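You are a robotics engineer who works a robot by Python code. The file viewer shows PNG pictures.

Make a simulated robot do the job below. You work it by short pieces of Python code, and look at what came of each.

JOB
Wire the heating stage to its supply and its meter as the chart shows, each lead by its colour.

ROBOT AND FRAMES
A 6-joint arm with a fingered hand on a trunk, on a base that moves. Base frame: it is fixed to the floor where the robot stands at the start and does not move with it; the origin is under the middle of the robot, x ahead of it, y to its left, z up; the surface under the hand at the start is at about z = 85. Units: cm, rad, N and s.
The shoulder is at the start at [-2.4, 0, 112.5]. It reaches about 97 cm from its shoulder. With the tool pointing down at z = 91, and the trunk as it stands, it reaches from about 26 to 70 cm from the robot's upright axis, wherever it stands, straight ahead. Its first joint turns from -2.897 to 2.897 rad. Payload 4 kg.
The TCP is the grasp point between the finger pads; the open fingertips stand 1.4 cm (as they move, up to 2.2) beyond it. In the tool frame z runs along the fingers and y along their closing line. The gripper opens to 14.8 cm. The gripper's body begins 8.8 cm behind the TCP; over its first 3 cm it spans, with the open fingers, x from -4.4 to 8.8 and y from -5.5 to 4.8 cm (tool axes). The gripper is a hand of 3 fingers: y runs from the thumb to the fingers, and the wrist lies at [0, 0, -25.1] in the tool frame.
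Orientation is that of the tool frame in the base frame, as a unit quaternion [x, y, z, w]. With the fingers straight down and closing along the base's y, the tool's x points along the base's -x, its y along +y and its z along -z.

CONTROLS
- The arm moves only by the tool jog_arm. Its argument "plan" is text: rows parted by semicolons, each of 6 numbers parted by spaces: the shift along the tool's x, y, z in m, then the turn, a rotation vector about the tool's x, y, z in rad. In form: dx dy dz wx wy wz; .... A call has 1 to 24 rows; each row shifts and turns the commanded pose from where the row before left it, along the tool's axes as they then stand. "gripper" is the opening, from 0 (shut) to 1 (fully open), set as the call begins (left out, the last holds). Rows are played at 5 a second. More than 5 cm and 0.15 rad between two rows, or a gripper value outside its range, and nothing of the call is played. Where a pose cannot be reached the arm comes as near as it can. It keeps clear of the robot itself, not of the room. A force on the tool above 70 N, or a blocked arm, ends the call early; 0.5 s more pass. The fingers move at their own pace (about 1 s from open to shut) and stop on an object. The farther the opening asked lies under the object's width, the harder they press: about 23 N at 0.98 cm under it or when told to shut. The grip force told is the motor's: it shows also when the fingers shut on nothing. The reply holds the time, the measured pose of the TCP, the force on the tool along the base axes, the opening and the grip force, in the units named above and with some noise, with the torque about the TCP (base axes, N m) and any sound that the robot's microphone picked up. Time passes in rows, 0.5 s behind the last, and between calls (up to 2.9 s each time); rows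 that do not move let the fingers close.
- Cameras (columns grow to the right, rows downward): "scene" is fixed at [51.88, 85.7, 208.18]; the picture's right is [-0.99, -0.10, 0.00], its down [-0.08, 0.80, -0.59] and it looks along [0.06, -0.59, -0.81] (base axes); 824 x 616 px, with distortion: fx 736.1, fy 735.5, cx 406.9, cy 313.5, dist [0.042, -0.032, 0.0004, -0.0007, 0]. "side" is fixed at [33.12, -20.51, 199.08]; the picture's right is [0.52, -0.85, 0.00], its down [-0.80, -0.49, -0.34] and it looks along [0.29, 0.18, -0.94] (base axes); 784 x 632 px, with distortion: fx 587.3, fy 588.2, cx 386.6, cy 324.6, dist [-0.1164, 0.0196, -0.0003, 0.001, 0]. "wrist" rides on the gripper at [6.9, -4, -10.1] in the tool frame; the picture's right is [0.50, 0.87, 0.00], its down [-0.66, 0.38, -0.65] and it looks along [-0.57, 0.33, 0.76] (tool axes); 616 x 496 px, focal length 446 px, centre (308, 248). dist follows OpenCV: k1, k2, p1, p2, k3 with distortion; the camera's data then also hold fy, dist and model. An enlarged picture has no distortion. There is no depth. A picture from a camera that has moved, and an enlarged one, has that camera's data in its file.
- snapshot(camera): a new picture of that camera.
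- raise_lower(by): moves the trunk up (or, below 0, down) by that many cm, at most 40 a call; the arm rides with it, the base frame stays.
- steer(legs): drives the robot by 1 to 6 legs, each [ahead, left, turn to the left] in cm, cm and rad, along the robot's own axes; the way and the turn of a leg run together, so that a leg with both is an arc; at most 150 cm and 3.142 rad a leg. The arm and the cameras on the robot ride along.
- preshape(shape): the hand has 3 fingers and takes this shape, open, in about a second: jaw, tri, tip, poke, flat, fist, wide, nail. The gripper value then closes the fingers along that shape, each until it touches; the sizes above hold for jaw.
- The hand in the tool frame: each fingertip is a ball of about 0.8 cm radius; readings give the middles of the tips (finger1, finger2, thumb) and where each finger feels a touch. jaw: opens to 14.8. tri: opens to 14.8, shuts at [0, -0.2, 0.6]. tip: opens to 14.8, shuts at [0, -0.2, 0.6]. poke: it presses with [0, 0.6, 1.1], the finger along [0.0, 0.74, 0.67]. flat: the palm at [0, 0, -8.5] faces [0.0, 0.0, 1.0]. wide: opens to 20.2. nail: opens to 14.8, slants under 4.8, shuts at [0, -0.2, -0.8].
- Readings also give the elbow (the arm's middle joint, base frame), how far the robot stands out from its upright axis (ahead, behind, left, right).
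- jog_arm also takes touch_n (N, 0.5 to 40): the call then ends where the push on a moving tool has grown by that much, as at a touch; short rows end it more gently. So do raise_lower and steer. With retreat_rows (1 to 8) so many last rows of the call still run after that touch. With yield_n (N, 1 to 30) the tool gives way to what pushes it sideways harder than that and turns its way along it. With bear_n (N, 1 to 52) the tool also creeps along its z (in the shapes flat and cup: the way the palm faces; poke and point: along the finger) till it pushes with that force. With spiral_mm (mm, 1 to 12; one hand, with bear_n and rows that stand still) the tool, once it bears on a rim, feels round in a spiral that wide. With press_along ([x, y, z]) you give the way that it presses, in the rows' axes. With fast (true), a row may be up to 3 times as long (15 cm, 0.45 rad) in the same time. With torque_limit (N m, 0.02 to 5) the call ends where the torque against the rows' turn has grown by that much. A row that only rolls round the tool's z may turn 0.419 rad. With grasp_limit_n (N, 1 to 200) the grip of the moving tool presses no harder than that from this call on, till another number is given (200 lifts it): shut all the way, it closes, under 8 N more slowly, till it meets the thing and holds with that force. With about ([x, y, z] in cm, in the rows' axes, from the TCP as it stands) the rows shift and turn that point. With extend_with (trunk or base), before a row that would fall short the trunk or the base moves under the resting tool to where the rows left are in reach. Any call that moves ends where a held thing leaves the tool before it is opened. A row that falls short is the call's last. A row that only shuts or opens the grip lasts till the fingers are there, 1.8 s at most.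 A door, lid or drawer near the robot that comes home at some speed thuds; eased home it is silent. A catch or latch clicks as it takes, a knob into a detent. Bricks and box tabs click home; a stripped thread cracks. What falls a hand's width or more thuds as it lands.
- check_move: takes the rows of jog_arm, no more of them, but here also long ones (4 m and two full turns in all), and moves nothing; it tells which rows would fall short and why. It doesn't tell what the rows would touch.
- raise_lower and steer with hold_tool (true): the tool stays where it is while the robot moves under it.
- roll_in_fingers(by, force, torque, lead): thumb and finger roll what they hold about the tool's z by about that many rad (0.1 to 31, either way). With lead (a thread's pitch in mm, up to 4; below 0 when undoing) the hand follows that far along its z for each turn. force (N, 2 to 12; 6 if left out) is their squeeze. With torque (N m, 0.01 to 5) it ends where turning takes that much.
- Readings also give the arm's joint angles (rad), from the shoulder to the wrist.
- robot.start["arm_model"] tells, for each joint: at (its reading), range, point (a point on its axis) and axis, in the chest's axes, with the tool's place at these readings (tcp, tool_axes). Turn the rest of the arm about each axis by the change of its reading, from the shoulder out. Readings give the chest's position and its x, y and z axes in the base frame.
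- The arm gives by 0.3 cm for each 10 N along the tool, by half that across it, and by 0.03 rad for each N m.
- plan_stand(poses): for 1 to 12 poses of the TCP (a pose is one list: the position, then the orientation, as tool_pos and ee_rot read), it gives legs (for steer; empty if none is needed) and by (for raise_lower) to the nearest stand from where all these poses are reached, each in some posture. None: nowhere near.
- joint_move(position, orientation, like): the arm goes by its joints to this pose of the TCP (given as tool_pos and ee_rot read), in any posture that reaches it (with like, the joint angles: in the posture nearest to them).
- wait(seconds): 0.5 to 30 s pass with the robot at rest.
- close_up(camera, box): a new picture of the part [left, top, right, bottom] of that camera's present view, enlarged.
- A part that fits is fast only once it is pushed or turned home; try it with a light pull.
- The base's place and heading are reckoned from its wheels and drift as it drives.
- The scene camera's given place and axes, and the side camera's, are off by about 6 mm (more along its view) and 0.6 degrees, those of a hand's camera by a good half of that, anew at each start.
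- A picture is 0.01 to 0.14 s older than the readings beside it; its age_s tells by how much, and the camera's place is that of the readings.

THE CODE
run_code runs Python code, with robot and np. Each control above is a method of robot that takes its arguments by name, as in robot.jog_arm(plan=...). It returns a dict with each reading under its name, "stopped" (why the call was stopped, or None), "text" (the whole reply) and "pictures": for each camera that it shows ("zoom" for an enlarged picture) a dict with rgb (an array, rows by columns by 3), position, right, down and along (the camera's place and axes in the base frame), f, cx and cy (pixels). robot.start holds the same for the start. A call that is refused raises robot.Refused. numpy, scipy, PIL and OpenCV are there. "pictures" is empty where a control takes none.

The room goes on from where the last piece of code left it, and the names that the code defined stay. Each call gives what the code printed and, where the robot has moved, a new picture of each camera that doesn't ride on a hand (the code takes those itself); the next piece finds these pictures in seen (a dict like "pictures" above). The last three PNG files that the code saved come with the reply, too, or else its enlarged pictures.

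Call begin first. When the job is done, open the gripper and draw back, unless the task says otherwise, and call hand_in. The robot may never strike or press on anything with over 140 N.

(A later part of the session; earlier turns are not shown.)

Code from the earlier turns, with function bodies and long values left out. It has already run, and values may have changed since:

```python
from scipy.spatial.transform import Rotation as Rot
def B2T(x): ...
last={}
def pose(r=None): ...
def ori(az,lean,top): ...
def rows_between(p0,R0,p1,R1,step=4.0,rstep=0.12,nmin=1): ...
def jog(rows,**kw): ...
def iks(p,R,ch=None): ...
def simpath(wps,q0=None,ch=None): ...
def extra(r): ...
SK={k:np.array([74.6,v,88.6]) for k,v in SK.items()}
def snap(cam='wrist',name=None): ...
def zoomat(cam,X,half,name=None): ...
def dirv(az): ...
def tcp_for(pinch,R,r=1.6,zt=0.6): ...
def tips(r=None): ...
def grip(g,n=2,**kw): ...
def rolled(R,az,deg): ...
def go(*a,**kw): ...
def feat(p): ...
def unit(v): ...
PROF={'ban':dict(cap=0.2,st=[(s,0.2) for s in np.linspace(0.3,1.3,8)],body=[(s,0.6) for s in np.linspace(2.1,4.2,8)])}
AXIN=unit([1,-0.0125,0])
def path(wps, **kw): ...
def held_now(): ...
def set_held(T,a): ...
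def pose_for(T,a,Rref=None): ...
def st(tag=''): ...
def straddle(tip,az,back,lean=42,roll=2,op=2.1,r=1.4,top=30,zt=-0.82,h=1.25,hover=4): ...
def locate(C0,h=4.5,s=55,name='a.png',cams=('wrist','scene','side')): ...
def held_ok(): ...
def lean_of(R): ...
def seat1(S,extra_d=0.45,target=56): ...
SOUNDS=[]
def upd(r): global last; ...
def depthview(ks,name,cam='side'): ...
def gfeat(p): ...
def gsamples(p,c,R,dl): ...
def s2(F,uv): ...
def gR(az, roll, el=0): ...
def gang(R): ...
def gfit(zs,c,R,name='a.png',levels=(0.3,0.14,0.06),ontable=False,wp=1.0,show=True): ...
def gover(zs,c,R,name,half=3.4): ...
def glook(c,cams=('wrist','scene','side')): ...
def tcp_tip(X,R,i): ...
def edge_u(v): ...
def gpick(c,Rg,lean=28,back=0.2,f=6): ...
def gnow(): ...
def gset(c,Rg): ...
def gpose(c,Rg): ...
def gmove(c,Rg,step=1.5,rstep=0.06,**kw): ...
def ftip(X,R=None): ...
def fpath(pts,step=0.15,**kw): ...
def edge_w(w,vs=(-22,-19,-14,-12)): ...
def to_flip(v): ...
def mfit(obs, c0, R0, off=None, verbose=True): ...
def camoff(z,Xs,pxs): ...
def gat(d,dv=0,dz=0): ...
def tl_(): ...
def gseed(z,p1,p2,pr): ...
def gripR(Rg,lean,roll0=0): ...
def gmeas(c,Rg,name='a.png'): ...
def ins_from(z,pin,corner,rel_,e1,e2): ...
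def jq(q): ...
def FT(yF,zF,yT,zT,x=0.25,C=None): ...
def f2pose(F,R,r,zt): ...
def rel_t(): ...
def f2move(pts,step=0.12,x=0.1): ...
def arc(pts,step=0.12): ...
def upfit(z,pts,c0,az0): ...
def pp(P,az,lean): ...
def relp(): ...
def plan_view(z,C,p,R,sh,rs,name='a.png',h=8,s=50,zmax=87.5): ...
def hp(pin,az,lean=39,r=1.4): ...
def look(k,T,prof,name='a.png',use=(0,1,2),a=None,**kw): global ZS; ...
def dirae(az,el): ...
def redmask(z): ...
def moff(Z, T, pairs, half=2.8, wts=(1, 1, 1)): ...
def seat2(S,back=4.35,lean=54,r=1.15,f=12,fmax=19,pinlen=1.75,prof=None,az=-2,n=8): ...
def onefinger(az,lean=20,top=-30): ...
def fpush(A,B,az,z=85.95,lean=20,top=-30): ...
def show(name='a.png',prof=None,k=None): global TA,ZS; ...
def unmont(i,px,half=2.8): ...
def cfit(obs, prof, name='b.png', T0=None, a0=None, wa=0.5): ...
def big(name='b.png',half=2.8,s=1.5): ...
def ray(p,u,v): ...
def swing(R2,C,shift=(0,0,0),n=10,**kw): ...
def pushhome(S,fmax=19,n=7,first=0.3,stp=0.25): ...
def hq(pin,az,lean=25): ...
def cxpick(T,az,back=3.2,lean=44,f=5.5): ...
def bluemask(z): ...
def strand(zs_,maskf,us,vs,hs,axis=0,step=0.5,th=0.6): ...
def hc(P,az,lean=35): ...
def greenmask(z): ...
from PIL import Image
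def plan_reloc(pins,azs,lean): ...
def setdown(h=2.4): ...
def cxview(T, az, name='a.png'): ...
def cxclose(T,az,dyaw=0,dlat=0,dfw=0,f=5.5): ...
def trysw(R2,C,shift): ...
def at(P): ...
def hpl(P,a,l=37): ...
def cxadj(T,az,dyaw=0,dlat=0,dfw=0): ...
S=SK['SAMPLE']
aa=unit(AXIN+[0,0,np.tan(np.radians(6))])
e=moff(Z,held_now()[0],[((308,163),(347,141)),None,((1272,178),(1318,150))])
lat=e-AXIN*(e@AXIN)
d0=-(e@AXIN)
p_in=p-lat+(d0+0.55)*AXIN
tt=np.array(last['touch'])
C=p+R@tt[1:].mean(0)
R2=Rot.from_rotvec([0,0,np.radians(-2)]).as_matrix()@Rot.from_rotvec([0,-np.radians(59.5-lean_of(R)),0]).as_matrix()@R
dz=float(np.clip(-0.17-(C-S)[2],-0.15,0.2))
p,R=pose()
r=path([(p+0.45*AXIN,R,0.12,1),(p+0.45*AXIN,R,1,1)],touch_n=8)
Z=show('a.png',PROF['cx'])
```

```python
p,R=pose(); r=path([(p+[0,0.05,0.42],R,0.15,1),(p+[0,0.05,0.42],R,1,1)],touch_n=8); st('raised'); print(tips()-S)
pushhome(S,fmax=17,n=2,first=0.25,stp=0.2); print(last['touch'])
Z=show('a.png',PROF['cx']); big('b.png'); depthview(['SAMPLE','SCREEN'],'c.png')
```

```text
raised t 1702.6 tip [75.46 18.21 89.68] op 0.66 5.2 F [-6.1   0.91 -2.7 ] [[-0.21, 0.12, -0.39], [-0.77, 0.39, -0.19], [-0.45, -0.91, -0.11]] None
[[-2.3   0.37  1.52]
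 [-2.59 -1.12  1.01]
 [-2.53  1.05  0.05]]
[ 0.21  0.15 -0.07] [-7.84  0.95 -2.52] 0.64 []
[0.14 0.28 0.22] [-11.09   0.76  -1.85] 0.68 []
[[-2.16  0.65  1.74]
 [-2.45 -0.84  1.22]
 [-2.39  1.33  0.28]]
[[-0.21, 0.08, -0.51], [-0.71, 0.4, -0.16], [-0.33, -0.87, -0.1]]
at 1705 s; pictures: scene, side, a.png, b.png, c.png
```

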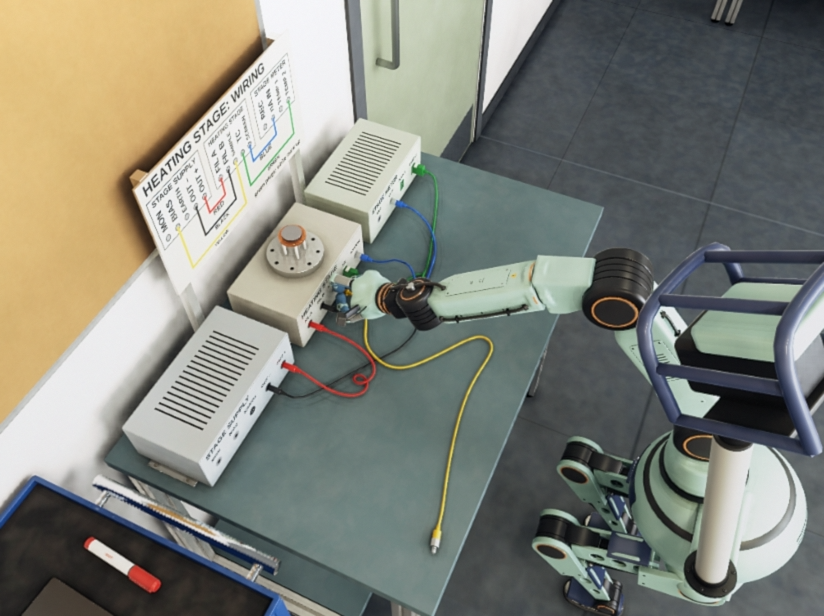

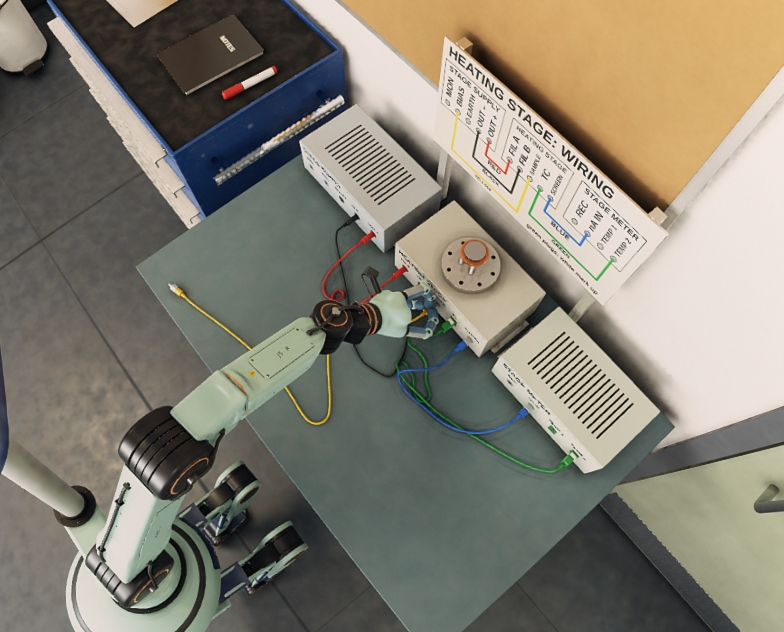

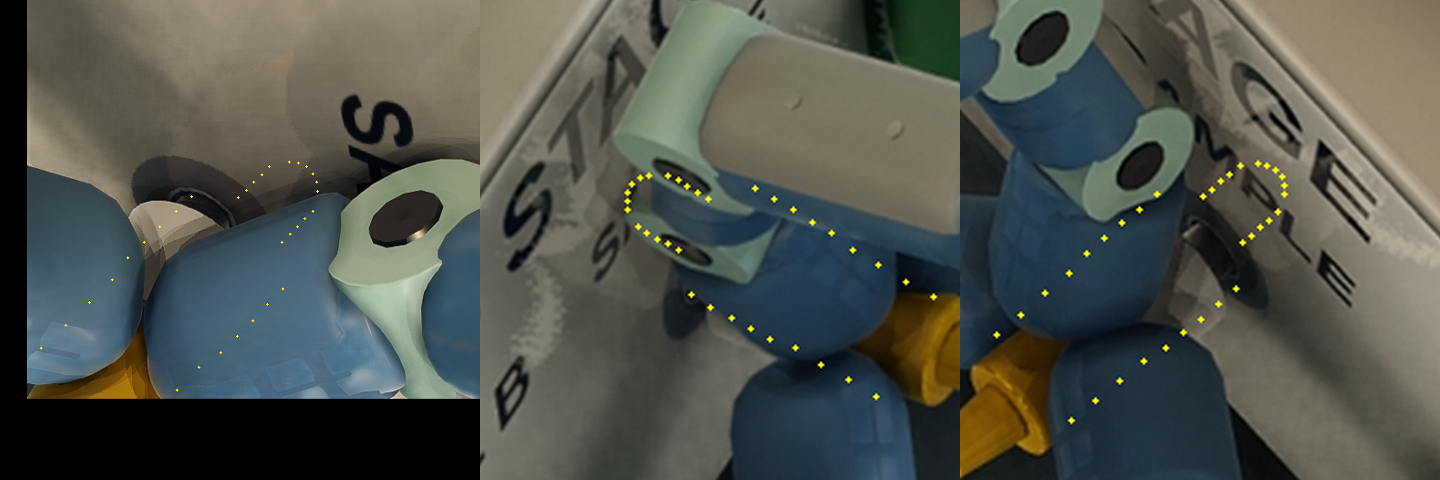

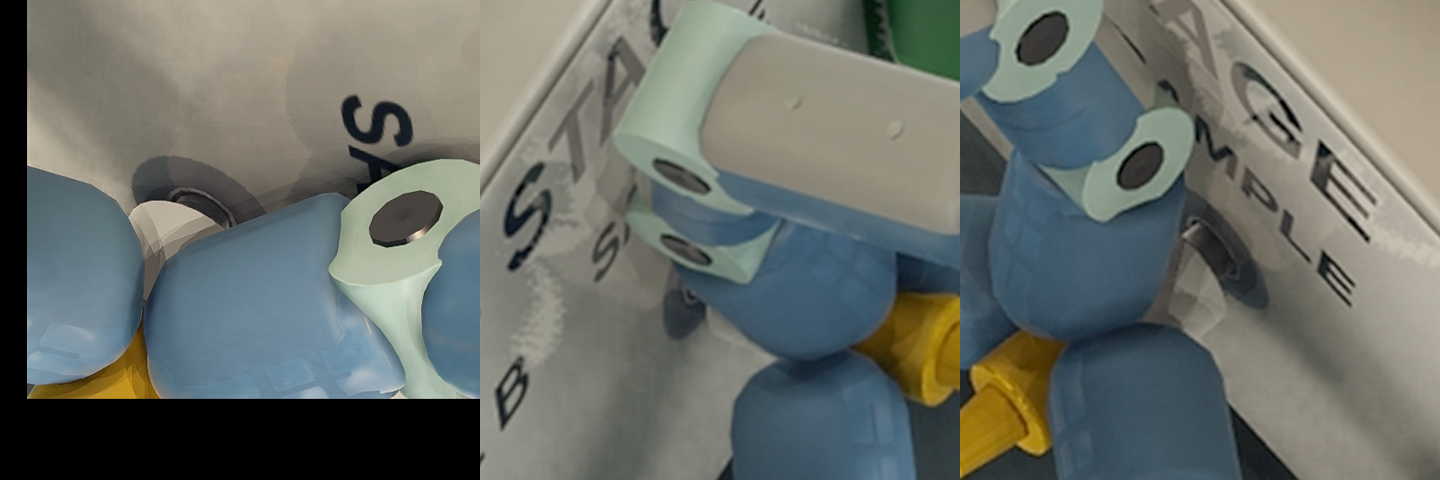

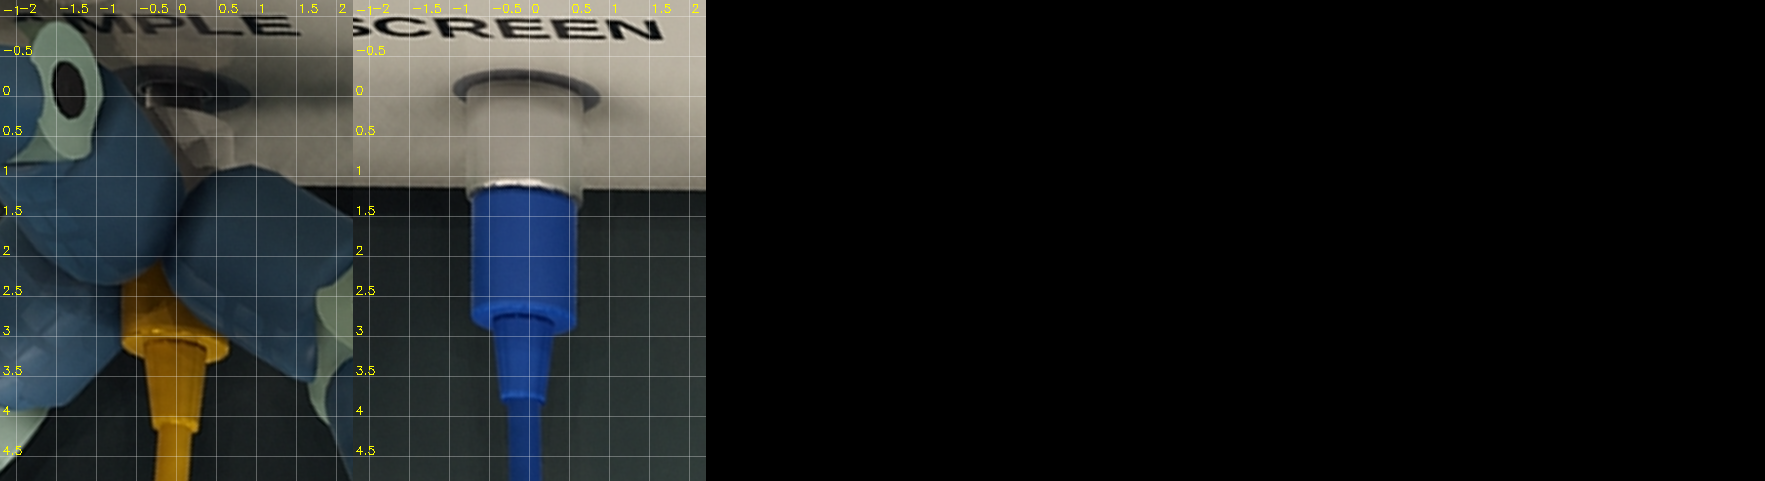

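```python
p,R=pose(); tt=np.array(last['touch']); C=p+R@tt[1:].mean(0); print(lean_of(R),last['joint angles'])
R2=Rot.from_rotvec([0,-np.radians(2.0),0]).as_matrix()@R
n0=len(SOUNDS)
r=swing(R2,C,shift=0.25*AXIN,n=4,touch_n=9); st('swung'); print(extra(r))
pushhome(S,fmax=17,n=4 if len(SOUNDS)==n0 else 1,first=0.2,stp=0.2); print(last['touch'],SOUNDS[-2:])
depthview(['SAMPLE','SCREEN'],'c.png')
```

```text
59.31379006062728 [-0.147, 0.318, 0.0, 1.553, -1.513, 0.363, 2.363]
swing True [-0.15  0.31  0.    1.58 -1.66  0.37  2.52] 0.04141079529406566
swung t 1706.5 tip [75.81 18.53 89.78] op 0.74 4.7 F [-10.44   0.31  -2.6 ] [[-0.21, 0.26, -0.58], [-0.67, 0.38, -0.29], [-0.27, -0.95, -0.03]] None
['touch: [[-0.21, 0.26, -0.58], [-0.67, 0.38, -0.29], [-0.27, -0.95, -0.03]]']
   >>> 1707.7 heard: snap
[ 0.27 -0.04  0.02] [-11.34   1.56  -2.56] 0.74 ['heard: snap']
[ 0.31 -0.04  0.05] [-17.86   1.64  -3.48] 0.8 []
[[-1.64  0.6   1.46]
 [-1.93 -0.8   1.  ]
 [-1.9   1.41  0.05]]
[[2.69, 1.49, -0.67], [-0.78, 0.33, -0.31], [-0.28, -0.9, 0.01]] [(1616.0, 'heard: snap'), (1707.7, 'heard: snap')]
at 1709 s; pictures: scene, side, c.png
```

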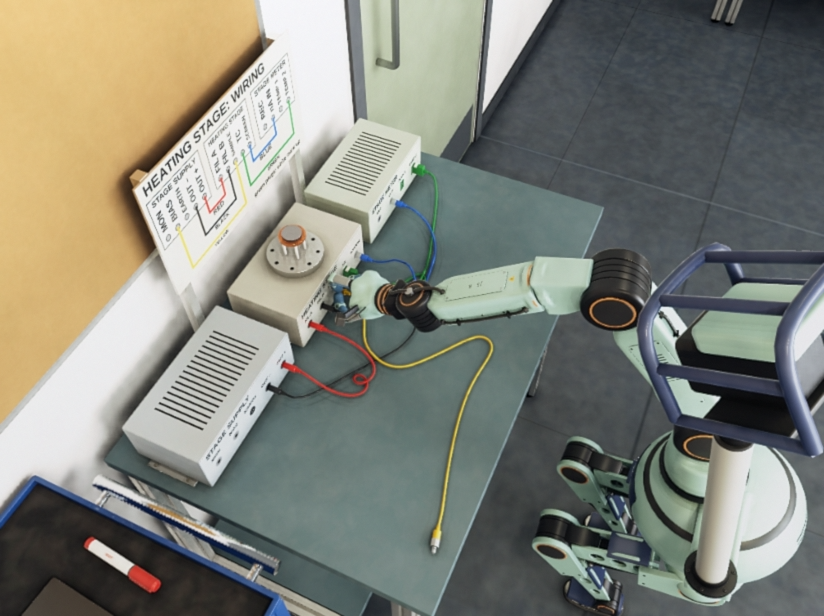

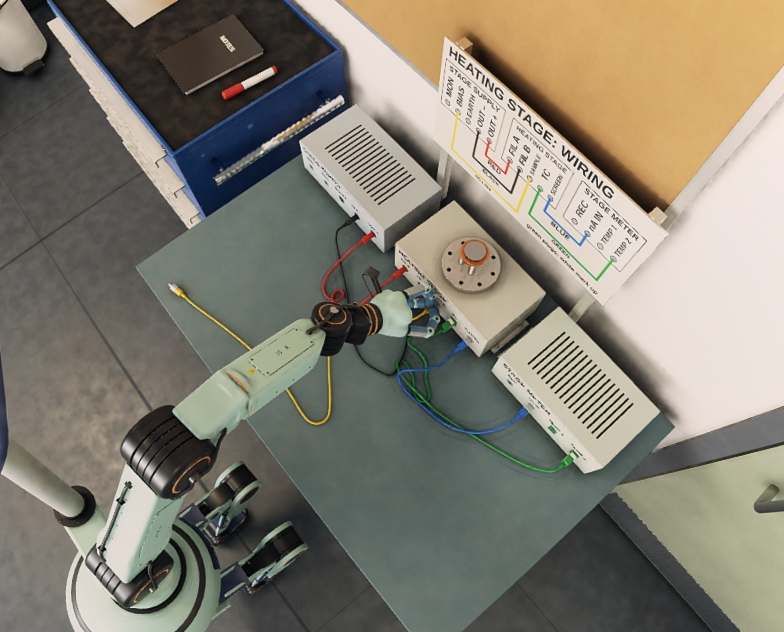

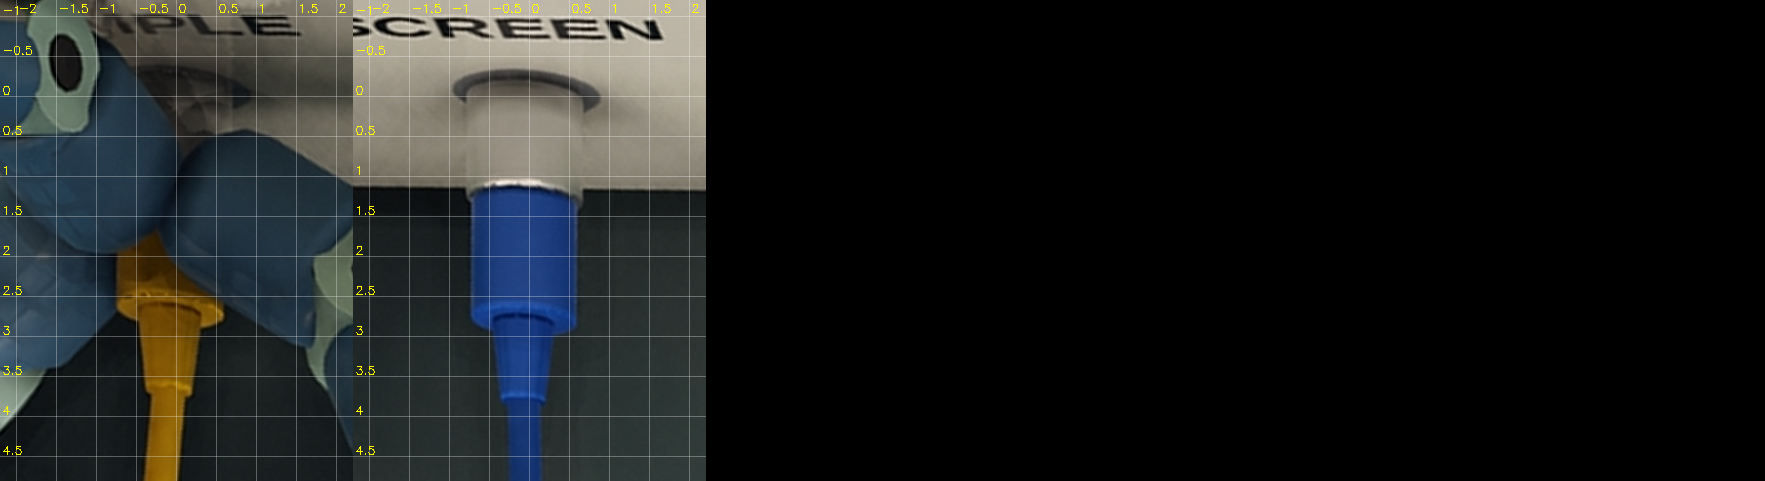

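```python
def letgo():
    p,R=pose(); F=B2T(last.get('mean force',last['force']))
    jog(rows_between(p,R,p+F*0.022,R,0.2)+[np.zeros(6)]); print(B2T(last['force']))
    p,R=pose(); r=jog(rows_between(p,R,p-1.0*AXIN+[0,0,0.15],R,0.25)+[np.zeros(6)],gripper=2.0/14.8); print(extra(r),r['opening'],B2T(r['force']))
letgo()
depthview(['SAMPLE','SCREEN'],'c.png')
sc_=zoomat('scene',[68,20,88],12); Image.fromarray(sc_['rgb']).save('b.png'); w=snap('wrist'); Image.fromarray(w['rgb']).save('a.png')
```

```text
[-7.78  1.51 -0.8 ]
['touch: [[4.08, 2.3, -0.67], -, -]'] 2.2 [-1.17  0.66  0.6 ]
at 1711 s; pictures: scene, side, c.png, b.png, a.png
```

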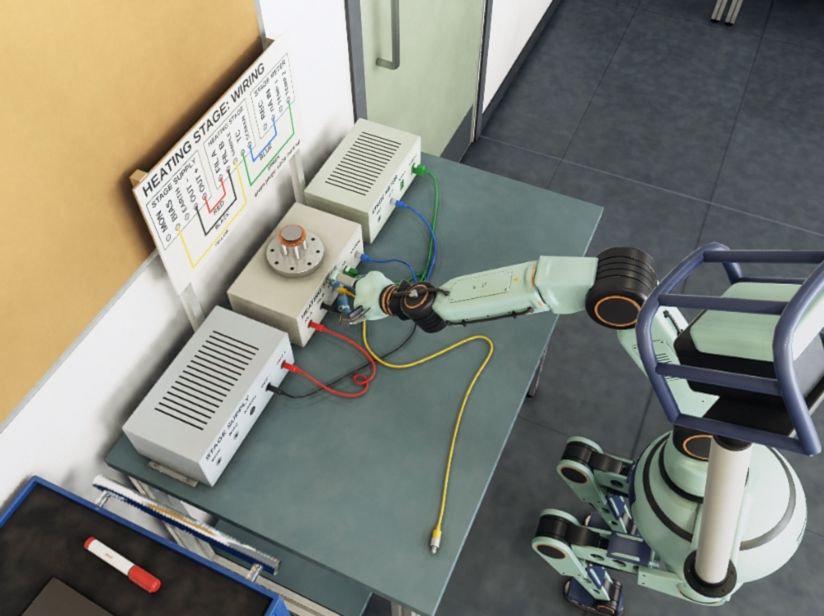

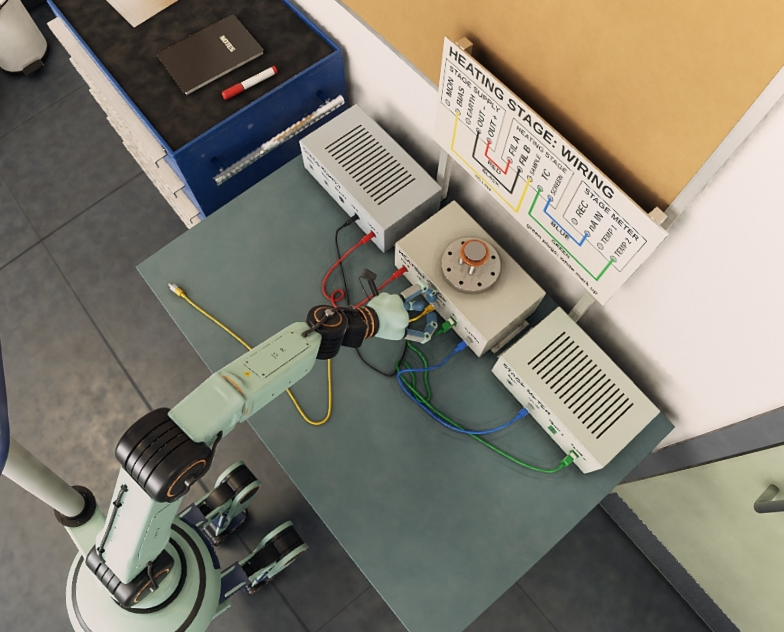

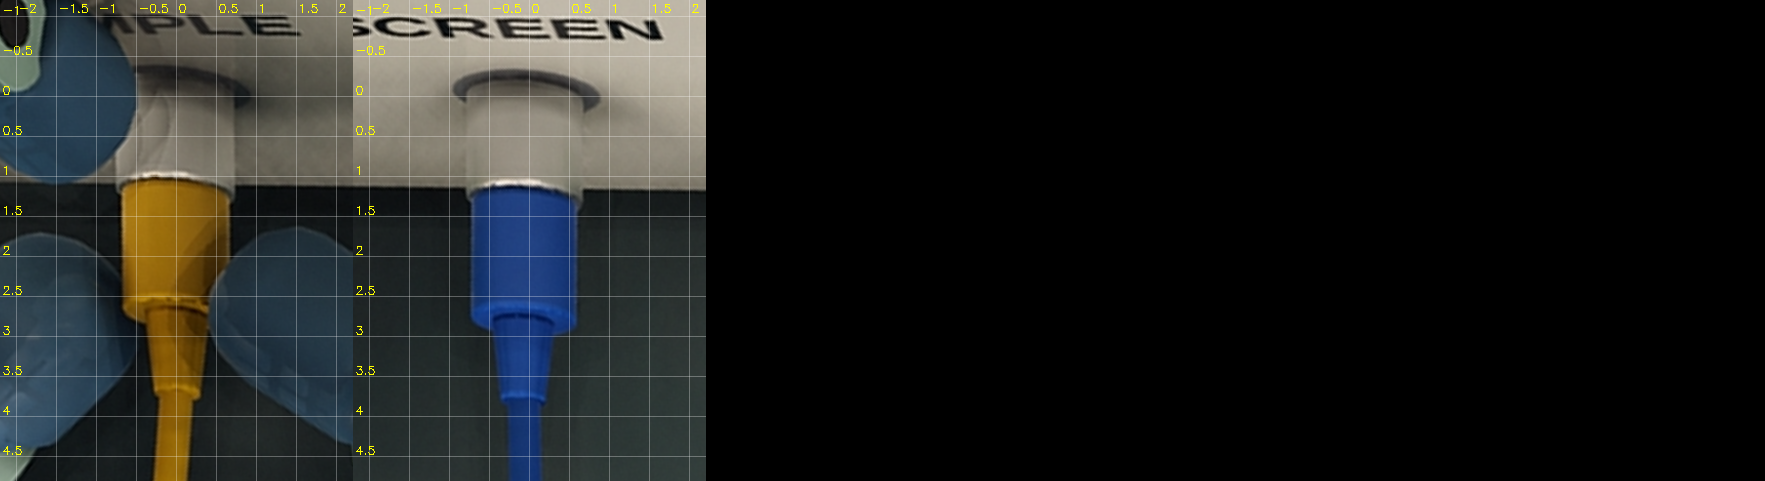

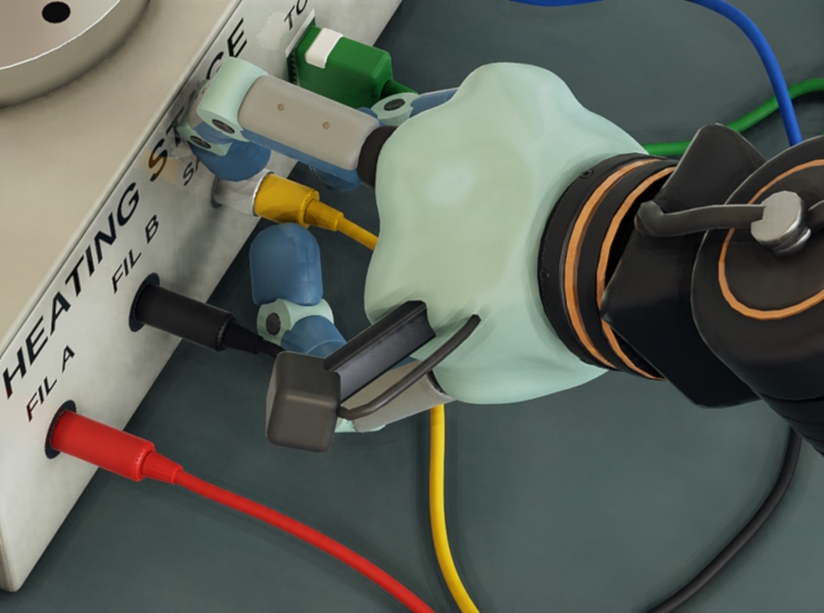

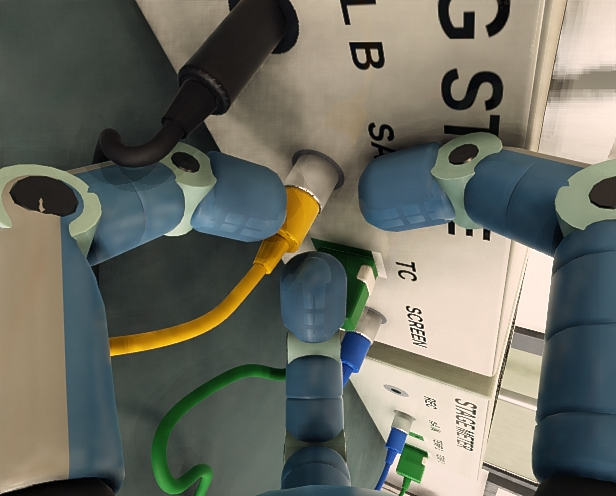

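```python
p,R=pose(); W=[(p-1.8*AXIN+[0,-0.3,0.8],R),(p-3.4*AXIN+[0,-1.2,4.0],R)]
ok,qs=simpath(W); print(ok,qs[-1]); assert ok
r=path([(W[0][0],R,0.4,1),(W[1][0],R,0.6,1)],touch_n=4); print(extra(r),B2T(r['force']))
sc_=zoomat('scene',[68,20,88],12); Image.fromarray(sc_['rgb']).save('b.png'); w=snap('wrist'); Image.fromarray(w['rgb']).save('a.png')
```

```text
True [-0.14  0.17  0.    1.69 -1.6   0.36  2.44]
[] [0.09 0.03 0.6 ]
at 1714 s; pictures: scene, side, b.png, a.png
```

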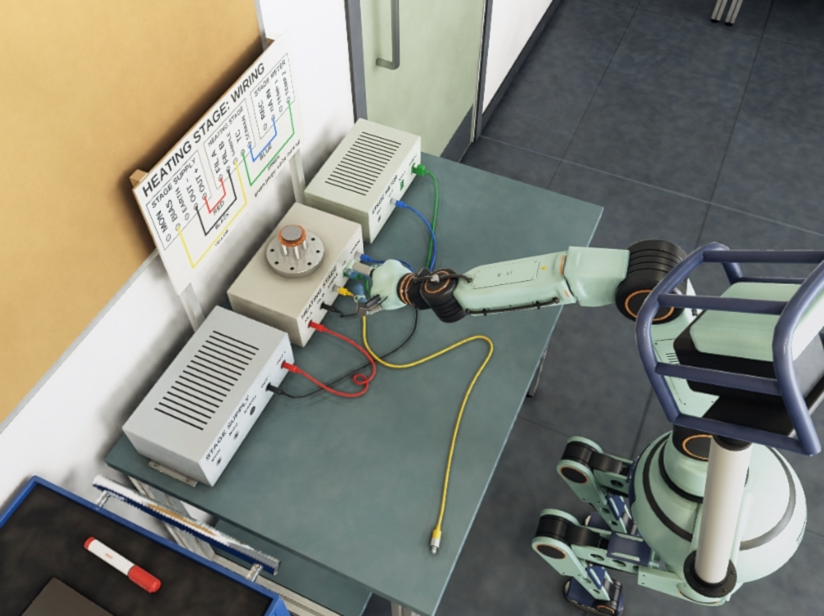

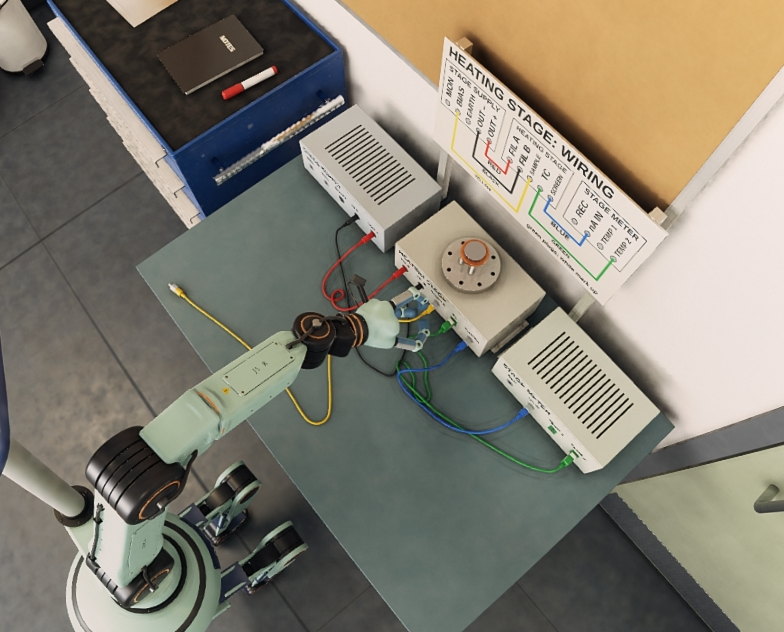

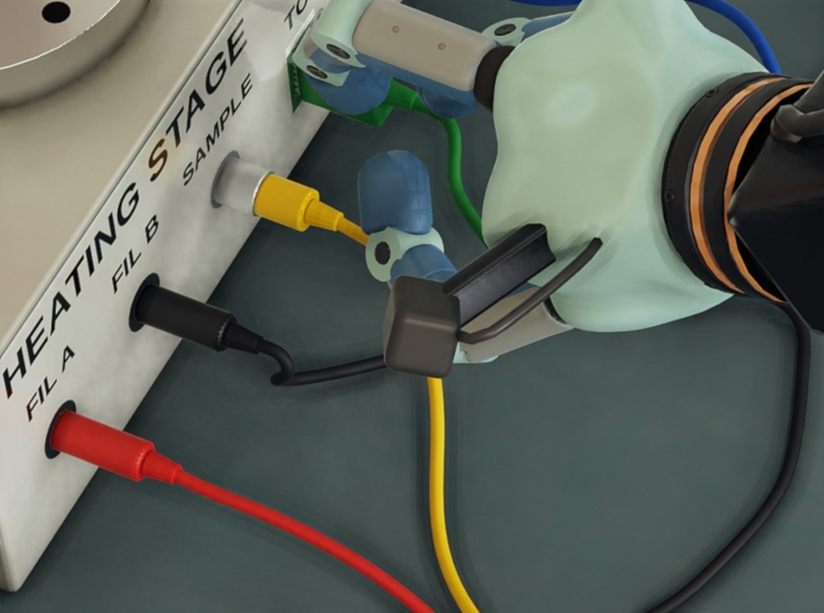

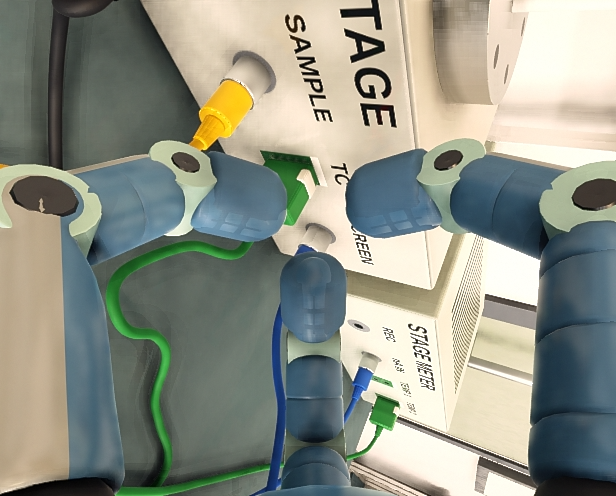

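```python
p,R=pose(); p1,R1=hq(np.array([35.6,56.6,93.0]),100,30)
W=[(p+[-2,0,4],Rot.from_rotvec([0,np.radians(10),0]).as_matrix()@R),(np.array([58,25,102.]),ori(0,35,30)),(np.array([46,42,102.]),ori(55,30,30)),(p1+[0,0,4],R1),(p1,R1)]
ok,qs=simpath(W); print(ok,qs[-1],np.abs(np.diff(qs,axis=0)).max()); assert ok
path([(W[0][0],W[0][1],1.0,0.04)])
for w_ in W[1:]: go(*w_,quiet=True)
grip(8/14.8,4)
zz=locate([35.4,57.6,85.72],h=4,s=62)
S=SK['BIAS']
for roll in [10,0,-10,-18]:
  for azh in [0,5]:
    out=[]
    for lean_ in [46,51,56,62]:
        R=rolled(ori(azh,lean_,30),0,roll); q,o=iks(tcp_for(S-(2.7 if lean_<55 else 1.8)*AXIN+[0,0,0.4],R,1.4,-0.82),R)[1]; out.append((lean_,o,q[[3,4,5,6]].round(2).tolist()))
    print(roll,azh,out)
```

```text
True [-0.73  0.1   0.    1.61  0.34  1.   -0.15] 0.2075292832714868
grip 8.02 0.0 [[4.08, 2.39, 0.59], [-4.2, 2.45, 0.62], [-0.04, -4.82, 0.6]] F [0.04 0.15 0.15] []
10 0 [(46, True, [0.73, -0.61, 0.76, 1.96]), (51, True, [0.87, -0.81, 0.66, 2.15]), (56, True, [0.91, -1.0, 0.6, 2.33]), (62, True, [1.02, -1.32, 0.56, 2.64])]
10 5 [(46, True, [0.8, -0.55, 0.67, 1.86]), (51, True, [0.93, -0.76, 0.56, 2.06]), (56, True, [0.98, -0.99, 0.49, 2.28]), (62, True, [1.08, -1.38, 0.45, 2.66])]
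0 0 [(46, True, [0.5, -0.69, 0.97, 1.85]), (51, True, [0.72, -0.86, 0.82, 2.03]), (56, True, [0.79, -1.02, 0.74, 2.18]), (62, True, [0.93, -1.28, 0.68, 2.44])]
0 5 [(46, True, [0.62, -0.65, 0.87, 1.78]), (51, True, [0.8, -0.82, 0.73, 1.96]), (56, True, [0.87, -0.99, 0.64, 2.12]), (62, True, [1.0, -1.29, 0.57, 2.42])]
-10 0 [(46, False, [0.47, -0.8, 1.07, 1.8]), (51, True, [0.51, -0.91, 1.0, 1.88]), (56, True, [0.64, -1.05, 0.89, 2.02]), (62, True, [0.83, -1.27, 0.79, 2.26])]
-10 5 [(46, False, [0.18, -0.69, 1.14, 1.59]), (51, True, [0.63, -0.87, 0.9, 1.83]), (56, True, [0.74, -1.01, 0.79, 1.97]), (62, True, [0.91, -1.26, 0.69, 2.22])]
-18 0 [(46, False, [0.45, -0.89, 1.15, 1.75]), (51, False, [0.16, -0.92, 1.17, 1.67]), (56, True, [0.48, -1.07, 1.0, 1.88]), (62, True, [0.74, -1.29, 0.88, 2.13])]
-18 5 [(46, False, [0.31, -0.81, 1.15, 1.59]), (51, True, [0.42, -0.9, 1.05, 1.69]), (56, True, [0.61, -1.04, 0.91, 1.84]), (62, True, [0.83, -1.26, 0.79, 2.08])]
at 1724 s; pictures: scene, side, a.png
```

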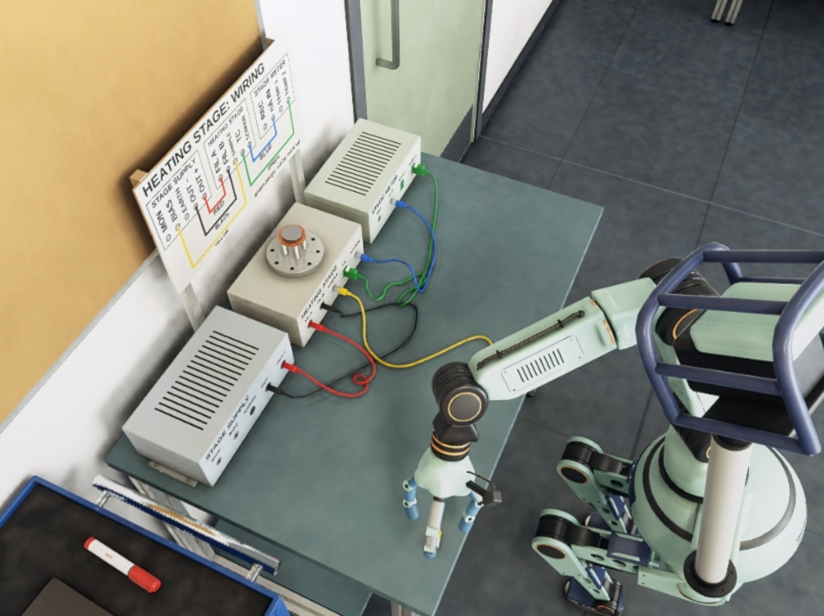

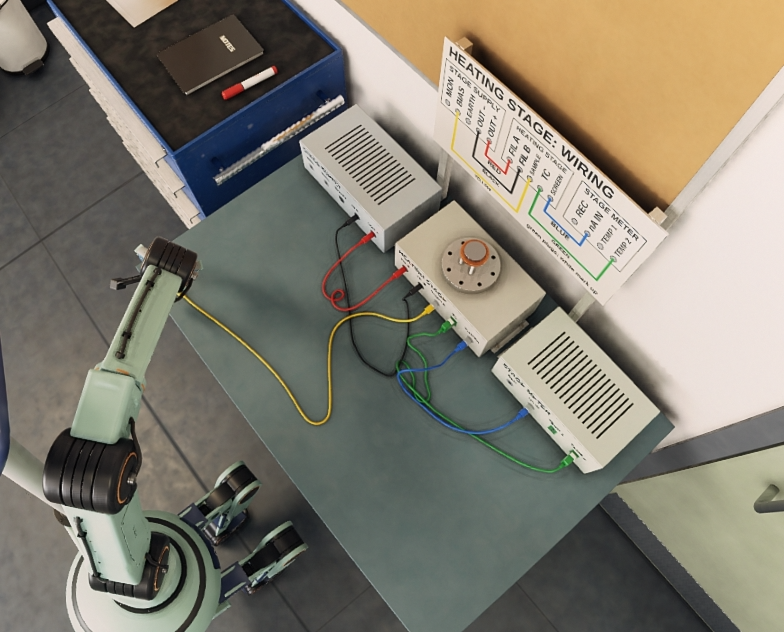

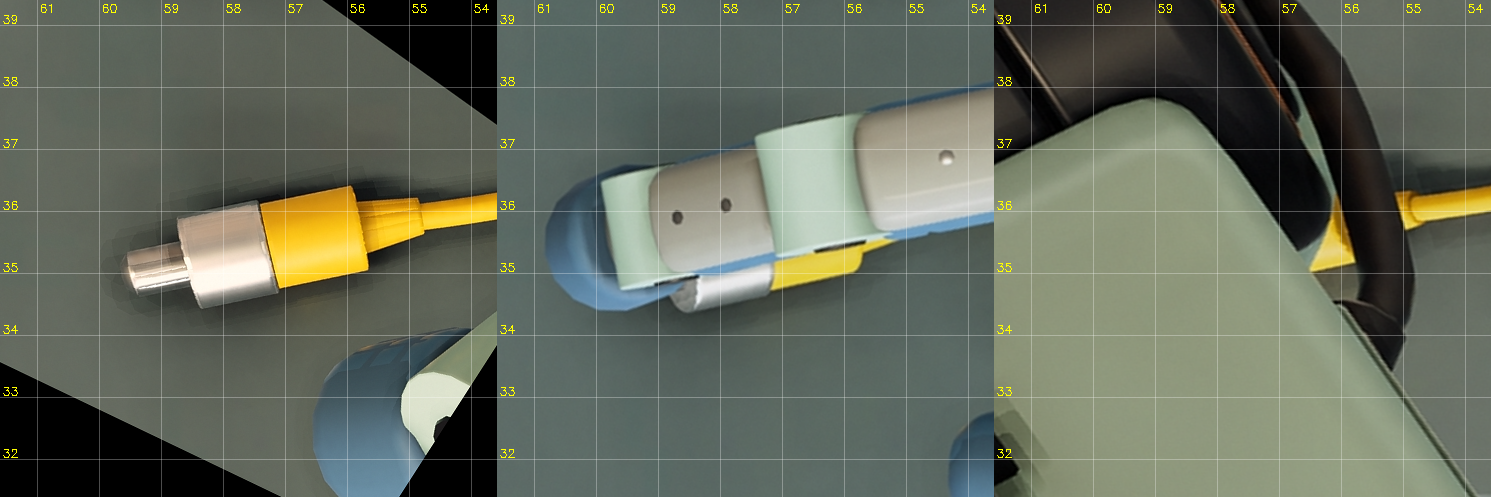

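```python
T=np.array([34.98,59.6,85.72]); az=101.0
WY=[hpl((38.5,58.5,88.1),78,38),hpl((44,61,88.1),45,38),hpl((52,61.5,88.1),15,38),hpl((58,59,88.1),8,38),hpl((62.3,56,87.9),8,38),hpl((62.8,55.8,86.9),8,38)]
ok,qs=simpath([hpl((35.6,56.4,86.2),az,38),hpl((35.6,56.4,88.6),az,38)]+WY); print(ok,qs[-1],np.abs(np.diff(qs,axis=0)).max(),qs.min(0),qs.max(0))
grip(2.5/14.8,6,grasp_limit_n=200)
Tq=T-3.25*dirv(az)+3.25*dirv(az+1.5)
straddle(Tq,az+1.5,3.25,lean=38.5,roll=1,op=2.5,r=1.55,h=1.25)
cxview(T,az)
```

```text
True [-0.69  0.54  0.    1.13 -0.65  0.77  1.9 ] 0.08326222555511309 [-0.88  0.1   0.    1.13 -0.79  0.41 -0.51] [-0.63  0.54  0.    1.8   0.64  1.    2.07]
grip 2.51 0.0 [[1.75, 0.96, -0.85], [-1.84, 1.02, -0.85], [0.02, -2.1, -0.75]] F [-0.06 -0.03  0.02] []
clear box 32.01 body table -0.03 f20
go2 err [-0.02  0.04  0.05] ang 0.002 F [ 0.03 -0.41 -0.3 ] []
STOP stopped in row 11: the force on the tool changed by as much as was asked; the commanded pose now lies on the row's line, as far along as the tool got
[[35.07 58.53  3.05]
 [37.31 56.7   1.17]
 [33.8  55.89  1.11]] ['touch: [-, [-4.06, 1.84, -0.82], -]']
tips (back,right,z) [(1.07, -0.11, 3.05), (3.29, 1.73, 1.17), (3.42, -1.87, 1.11)]
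at 1732 s; pictures: scene, side, a.png
```

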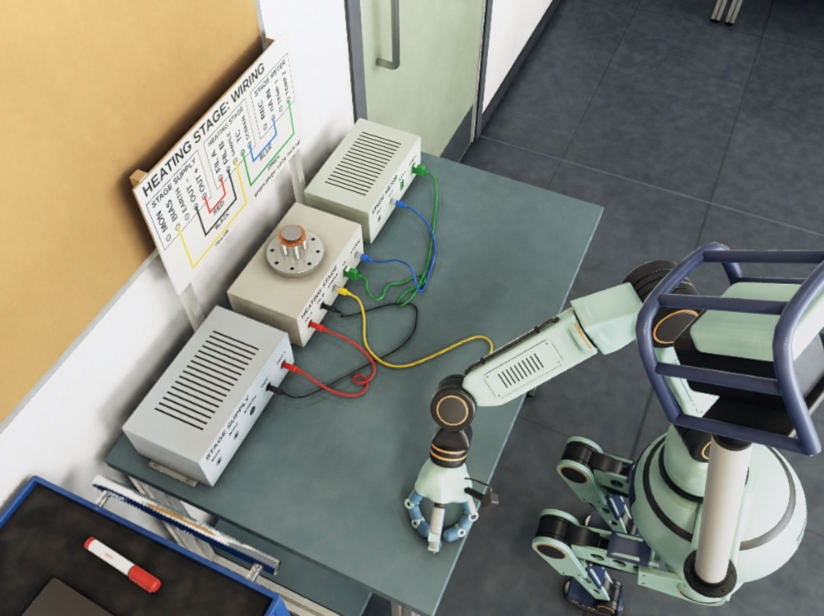

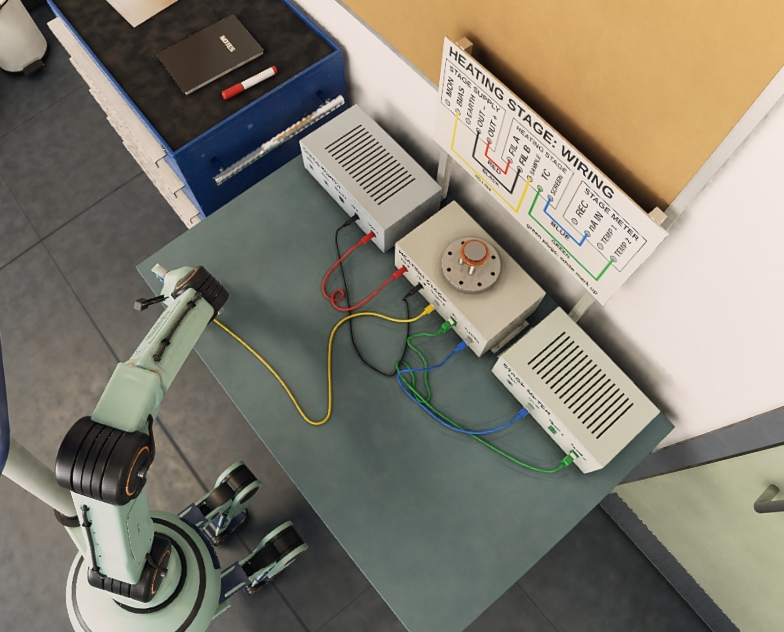

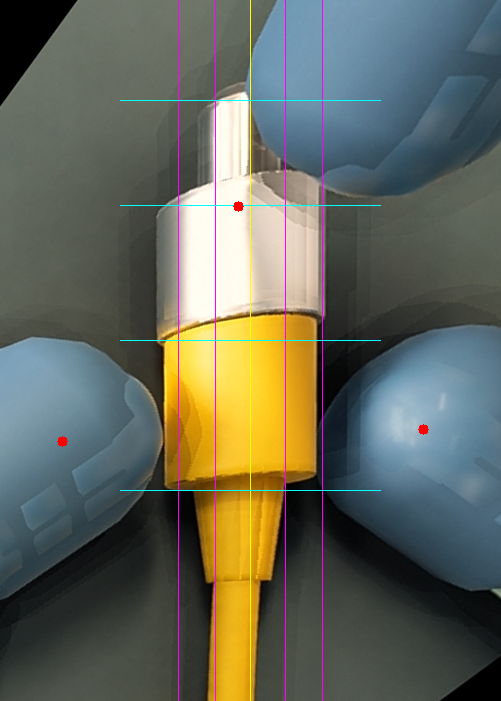

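```python
Z=cxclose(T,az)
```

```text
bear [35.52 57.53 85.98] [[1.57, 0.95, -0.7], [-1.52, 1.04, -0.84], [0.02, -1.83, -0.82]] [87.67 86.12 86.09] [ 0.37 -0.17  3.26] 0.0 ['touch: [-, [-3.79, 1.74, -0.78], [-0.45, -4.3, -0.68]]']
grip 1.17 5.4 [[0.88, 0.48, -1.0], [-1.21, 0.86, -0.8], [0.07, -1.39, -0.77]] F [ 0.22 -0.42  3.81] ['touch: [[0.36, 0.22, -0.28], [-1.01, 0.16, -0.16], [-0.5, -0.95, -0.22]]']
tips (back,right,z) [(2.07, -0.07, 2.24), (3.18, 1.31, 1.05), (3.23, -1.28, 1.05)]
lifted t 1737.0 tip [34.84 59.63 87.91] op 1.13 4.0 F [-0.13  0.38  0.1 ] [[0.57, 0.35, -0.09], [-1.03, 0.23, -0.18], [-0.46, -0.93, -0.29]] None
[[1.08, 0.59, -0.86], [-1.21, 0.86, -0.8], [0.07, -1.39, -0.77]]
at 1737 s; pictures: scene, side, b.png, a.png
```

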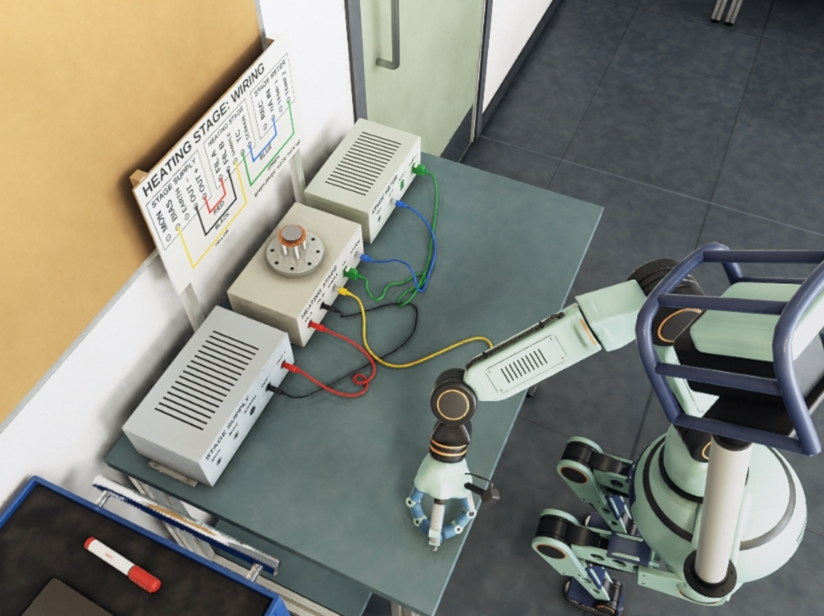

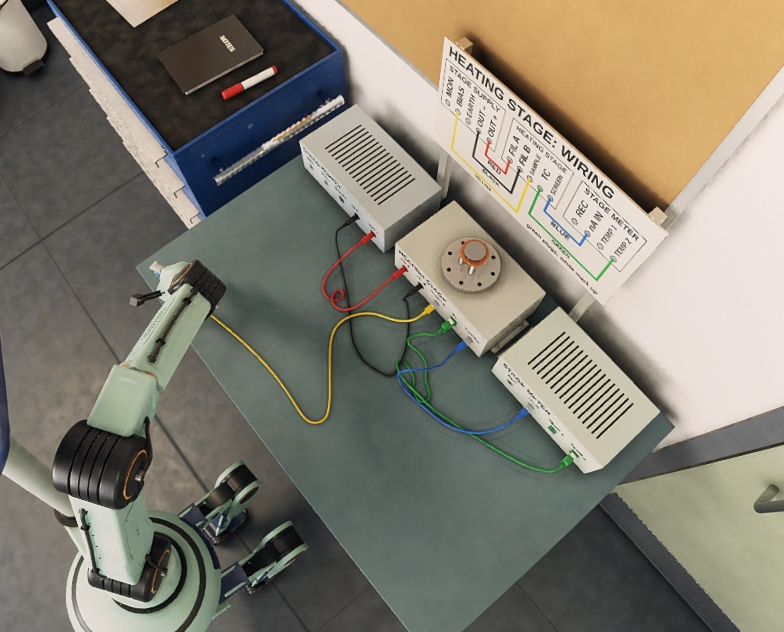

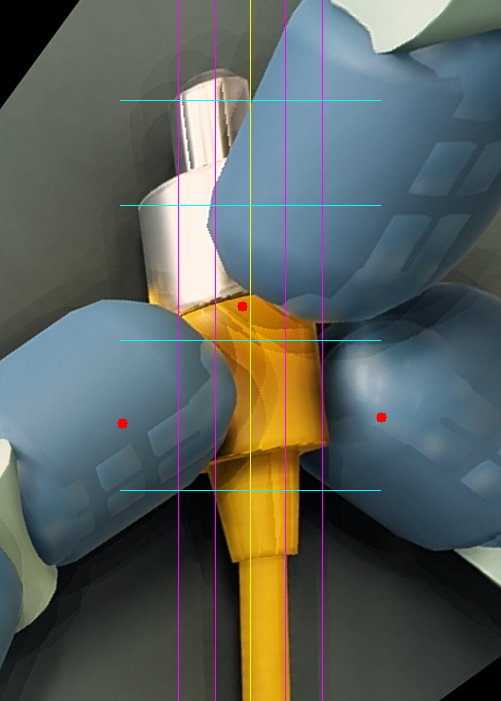

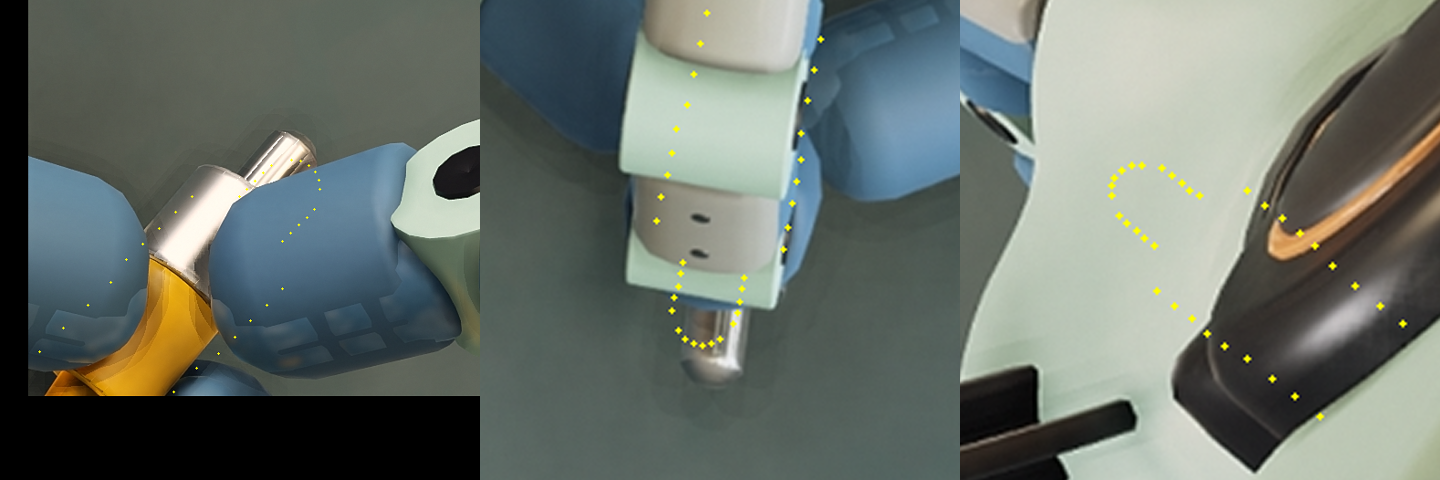

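```python
T0,a0=held_now(); set_held(T0+0.3*a0+0.25*dirv(191)+[0,0,-0.1],dirae(106,-3))
path([(p,R,2.0,0.13) for p,R in WY[:5]]); st('there'); held_ok(); print(last['fingertips'])
Z=show('a.png',PROF['cx']); big('b.png')
```

```text
there t 1741.7 tip [65.88 56.53 87.54] op 1.14 3.1 F [-0.41  0.6  -0.3 ] [[0.62, 0.34, -0.05], [-0.96, 0.15, -0.33], [-0.34, -0.98, -0.28]] None
[[1.21, 0.56, -0.92], [-1.21, 0.86, -0.8], [0.07, -1.39, -0.77]]
at 1742 s; pictures: scene, side, a.png, b.png
```

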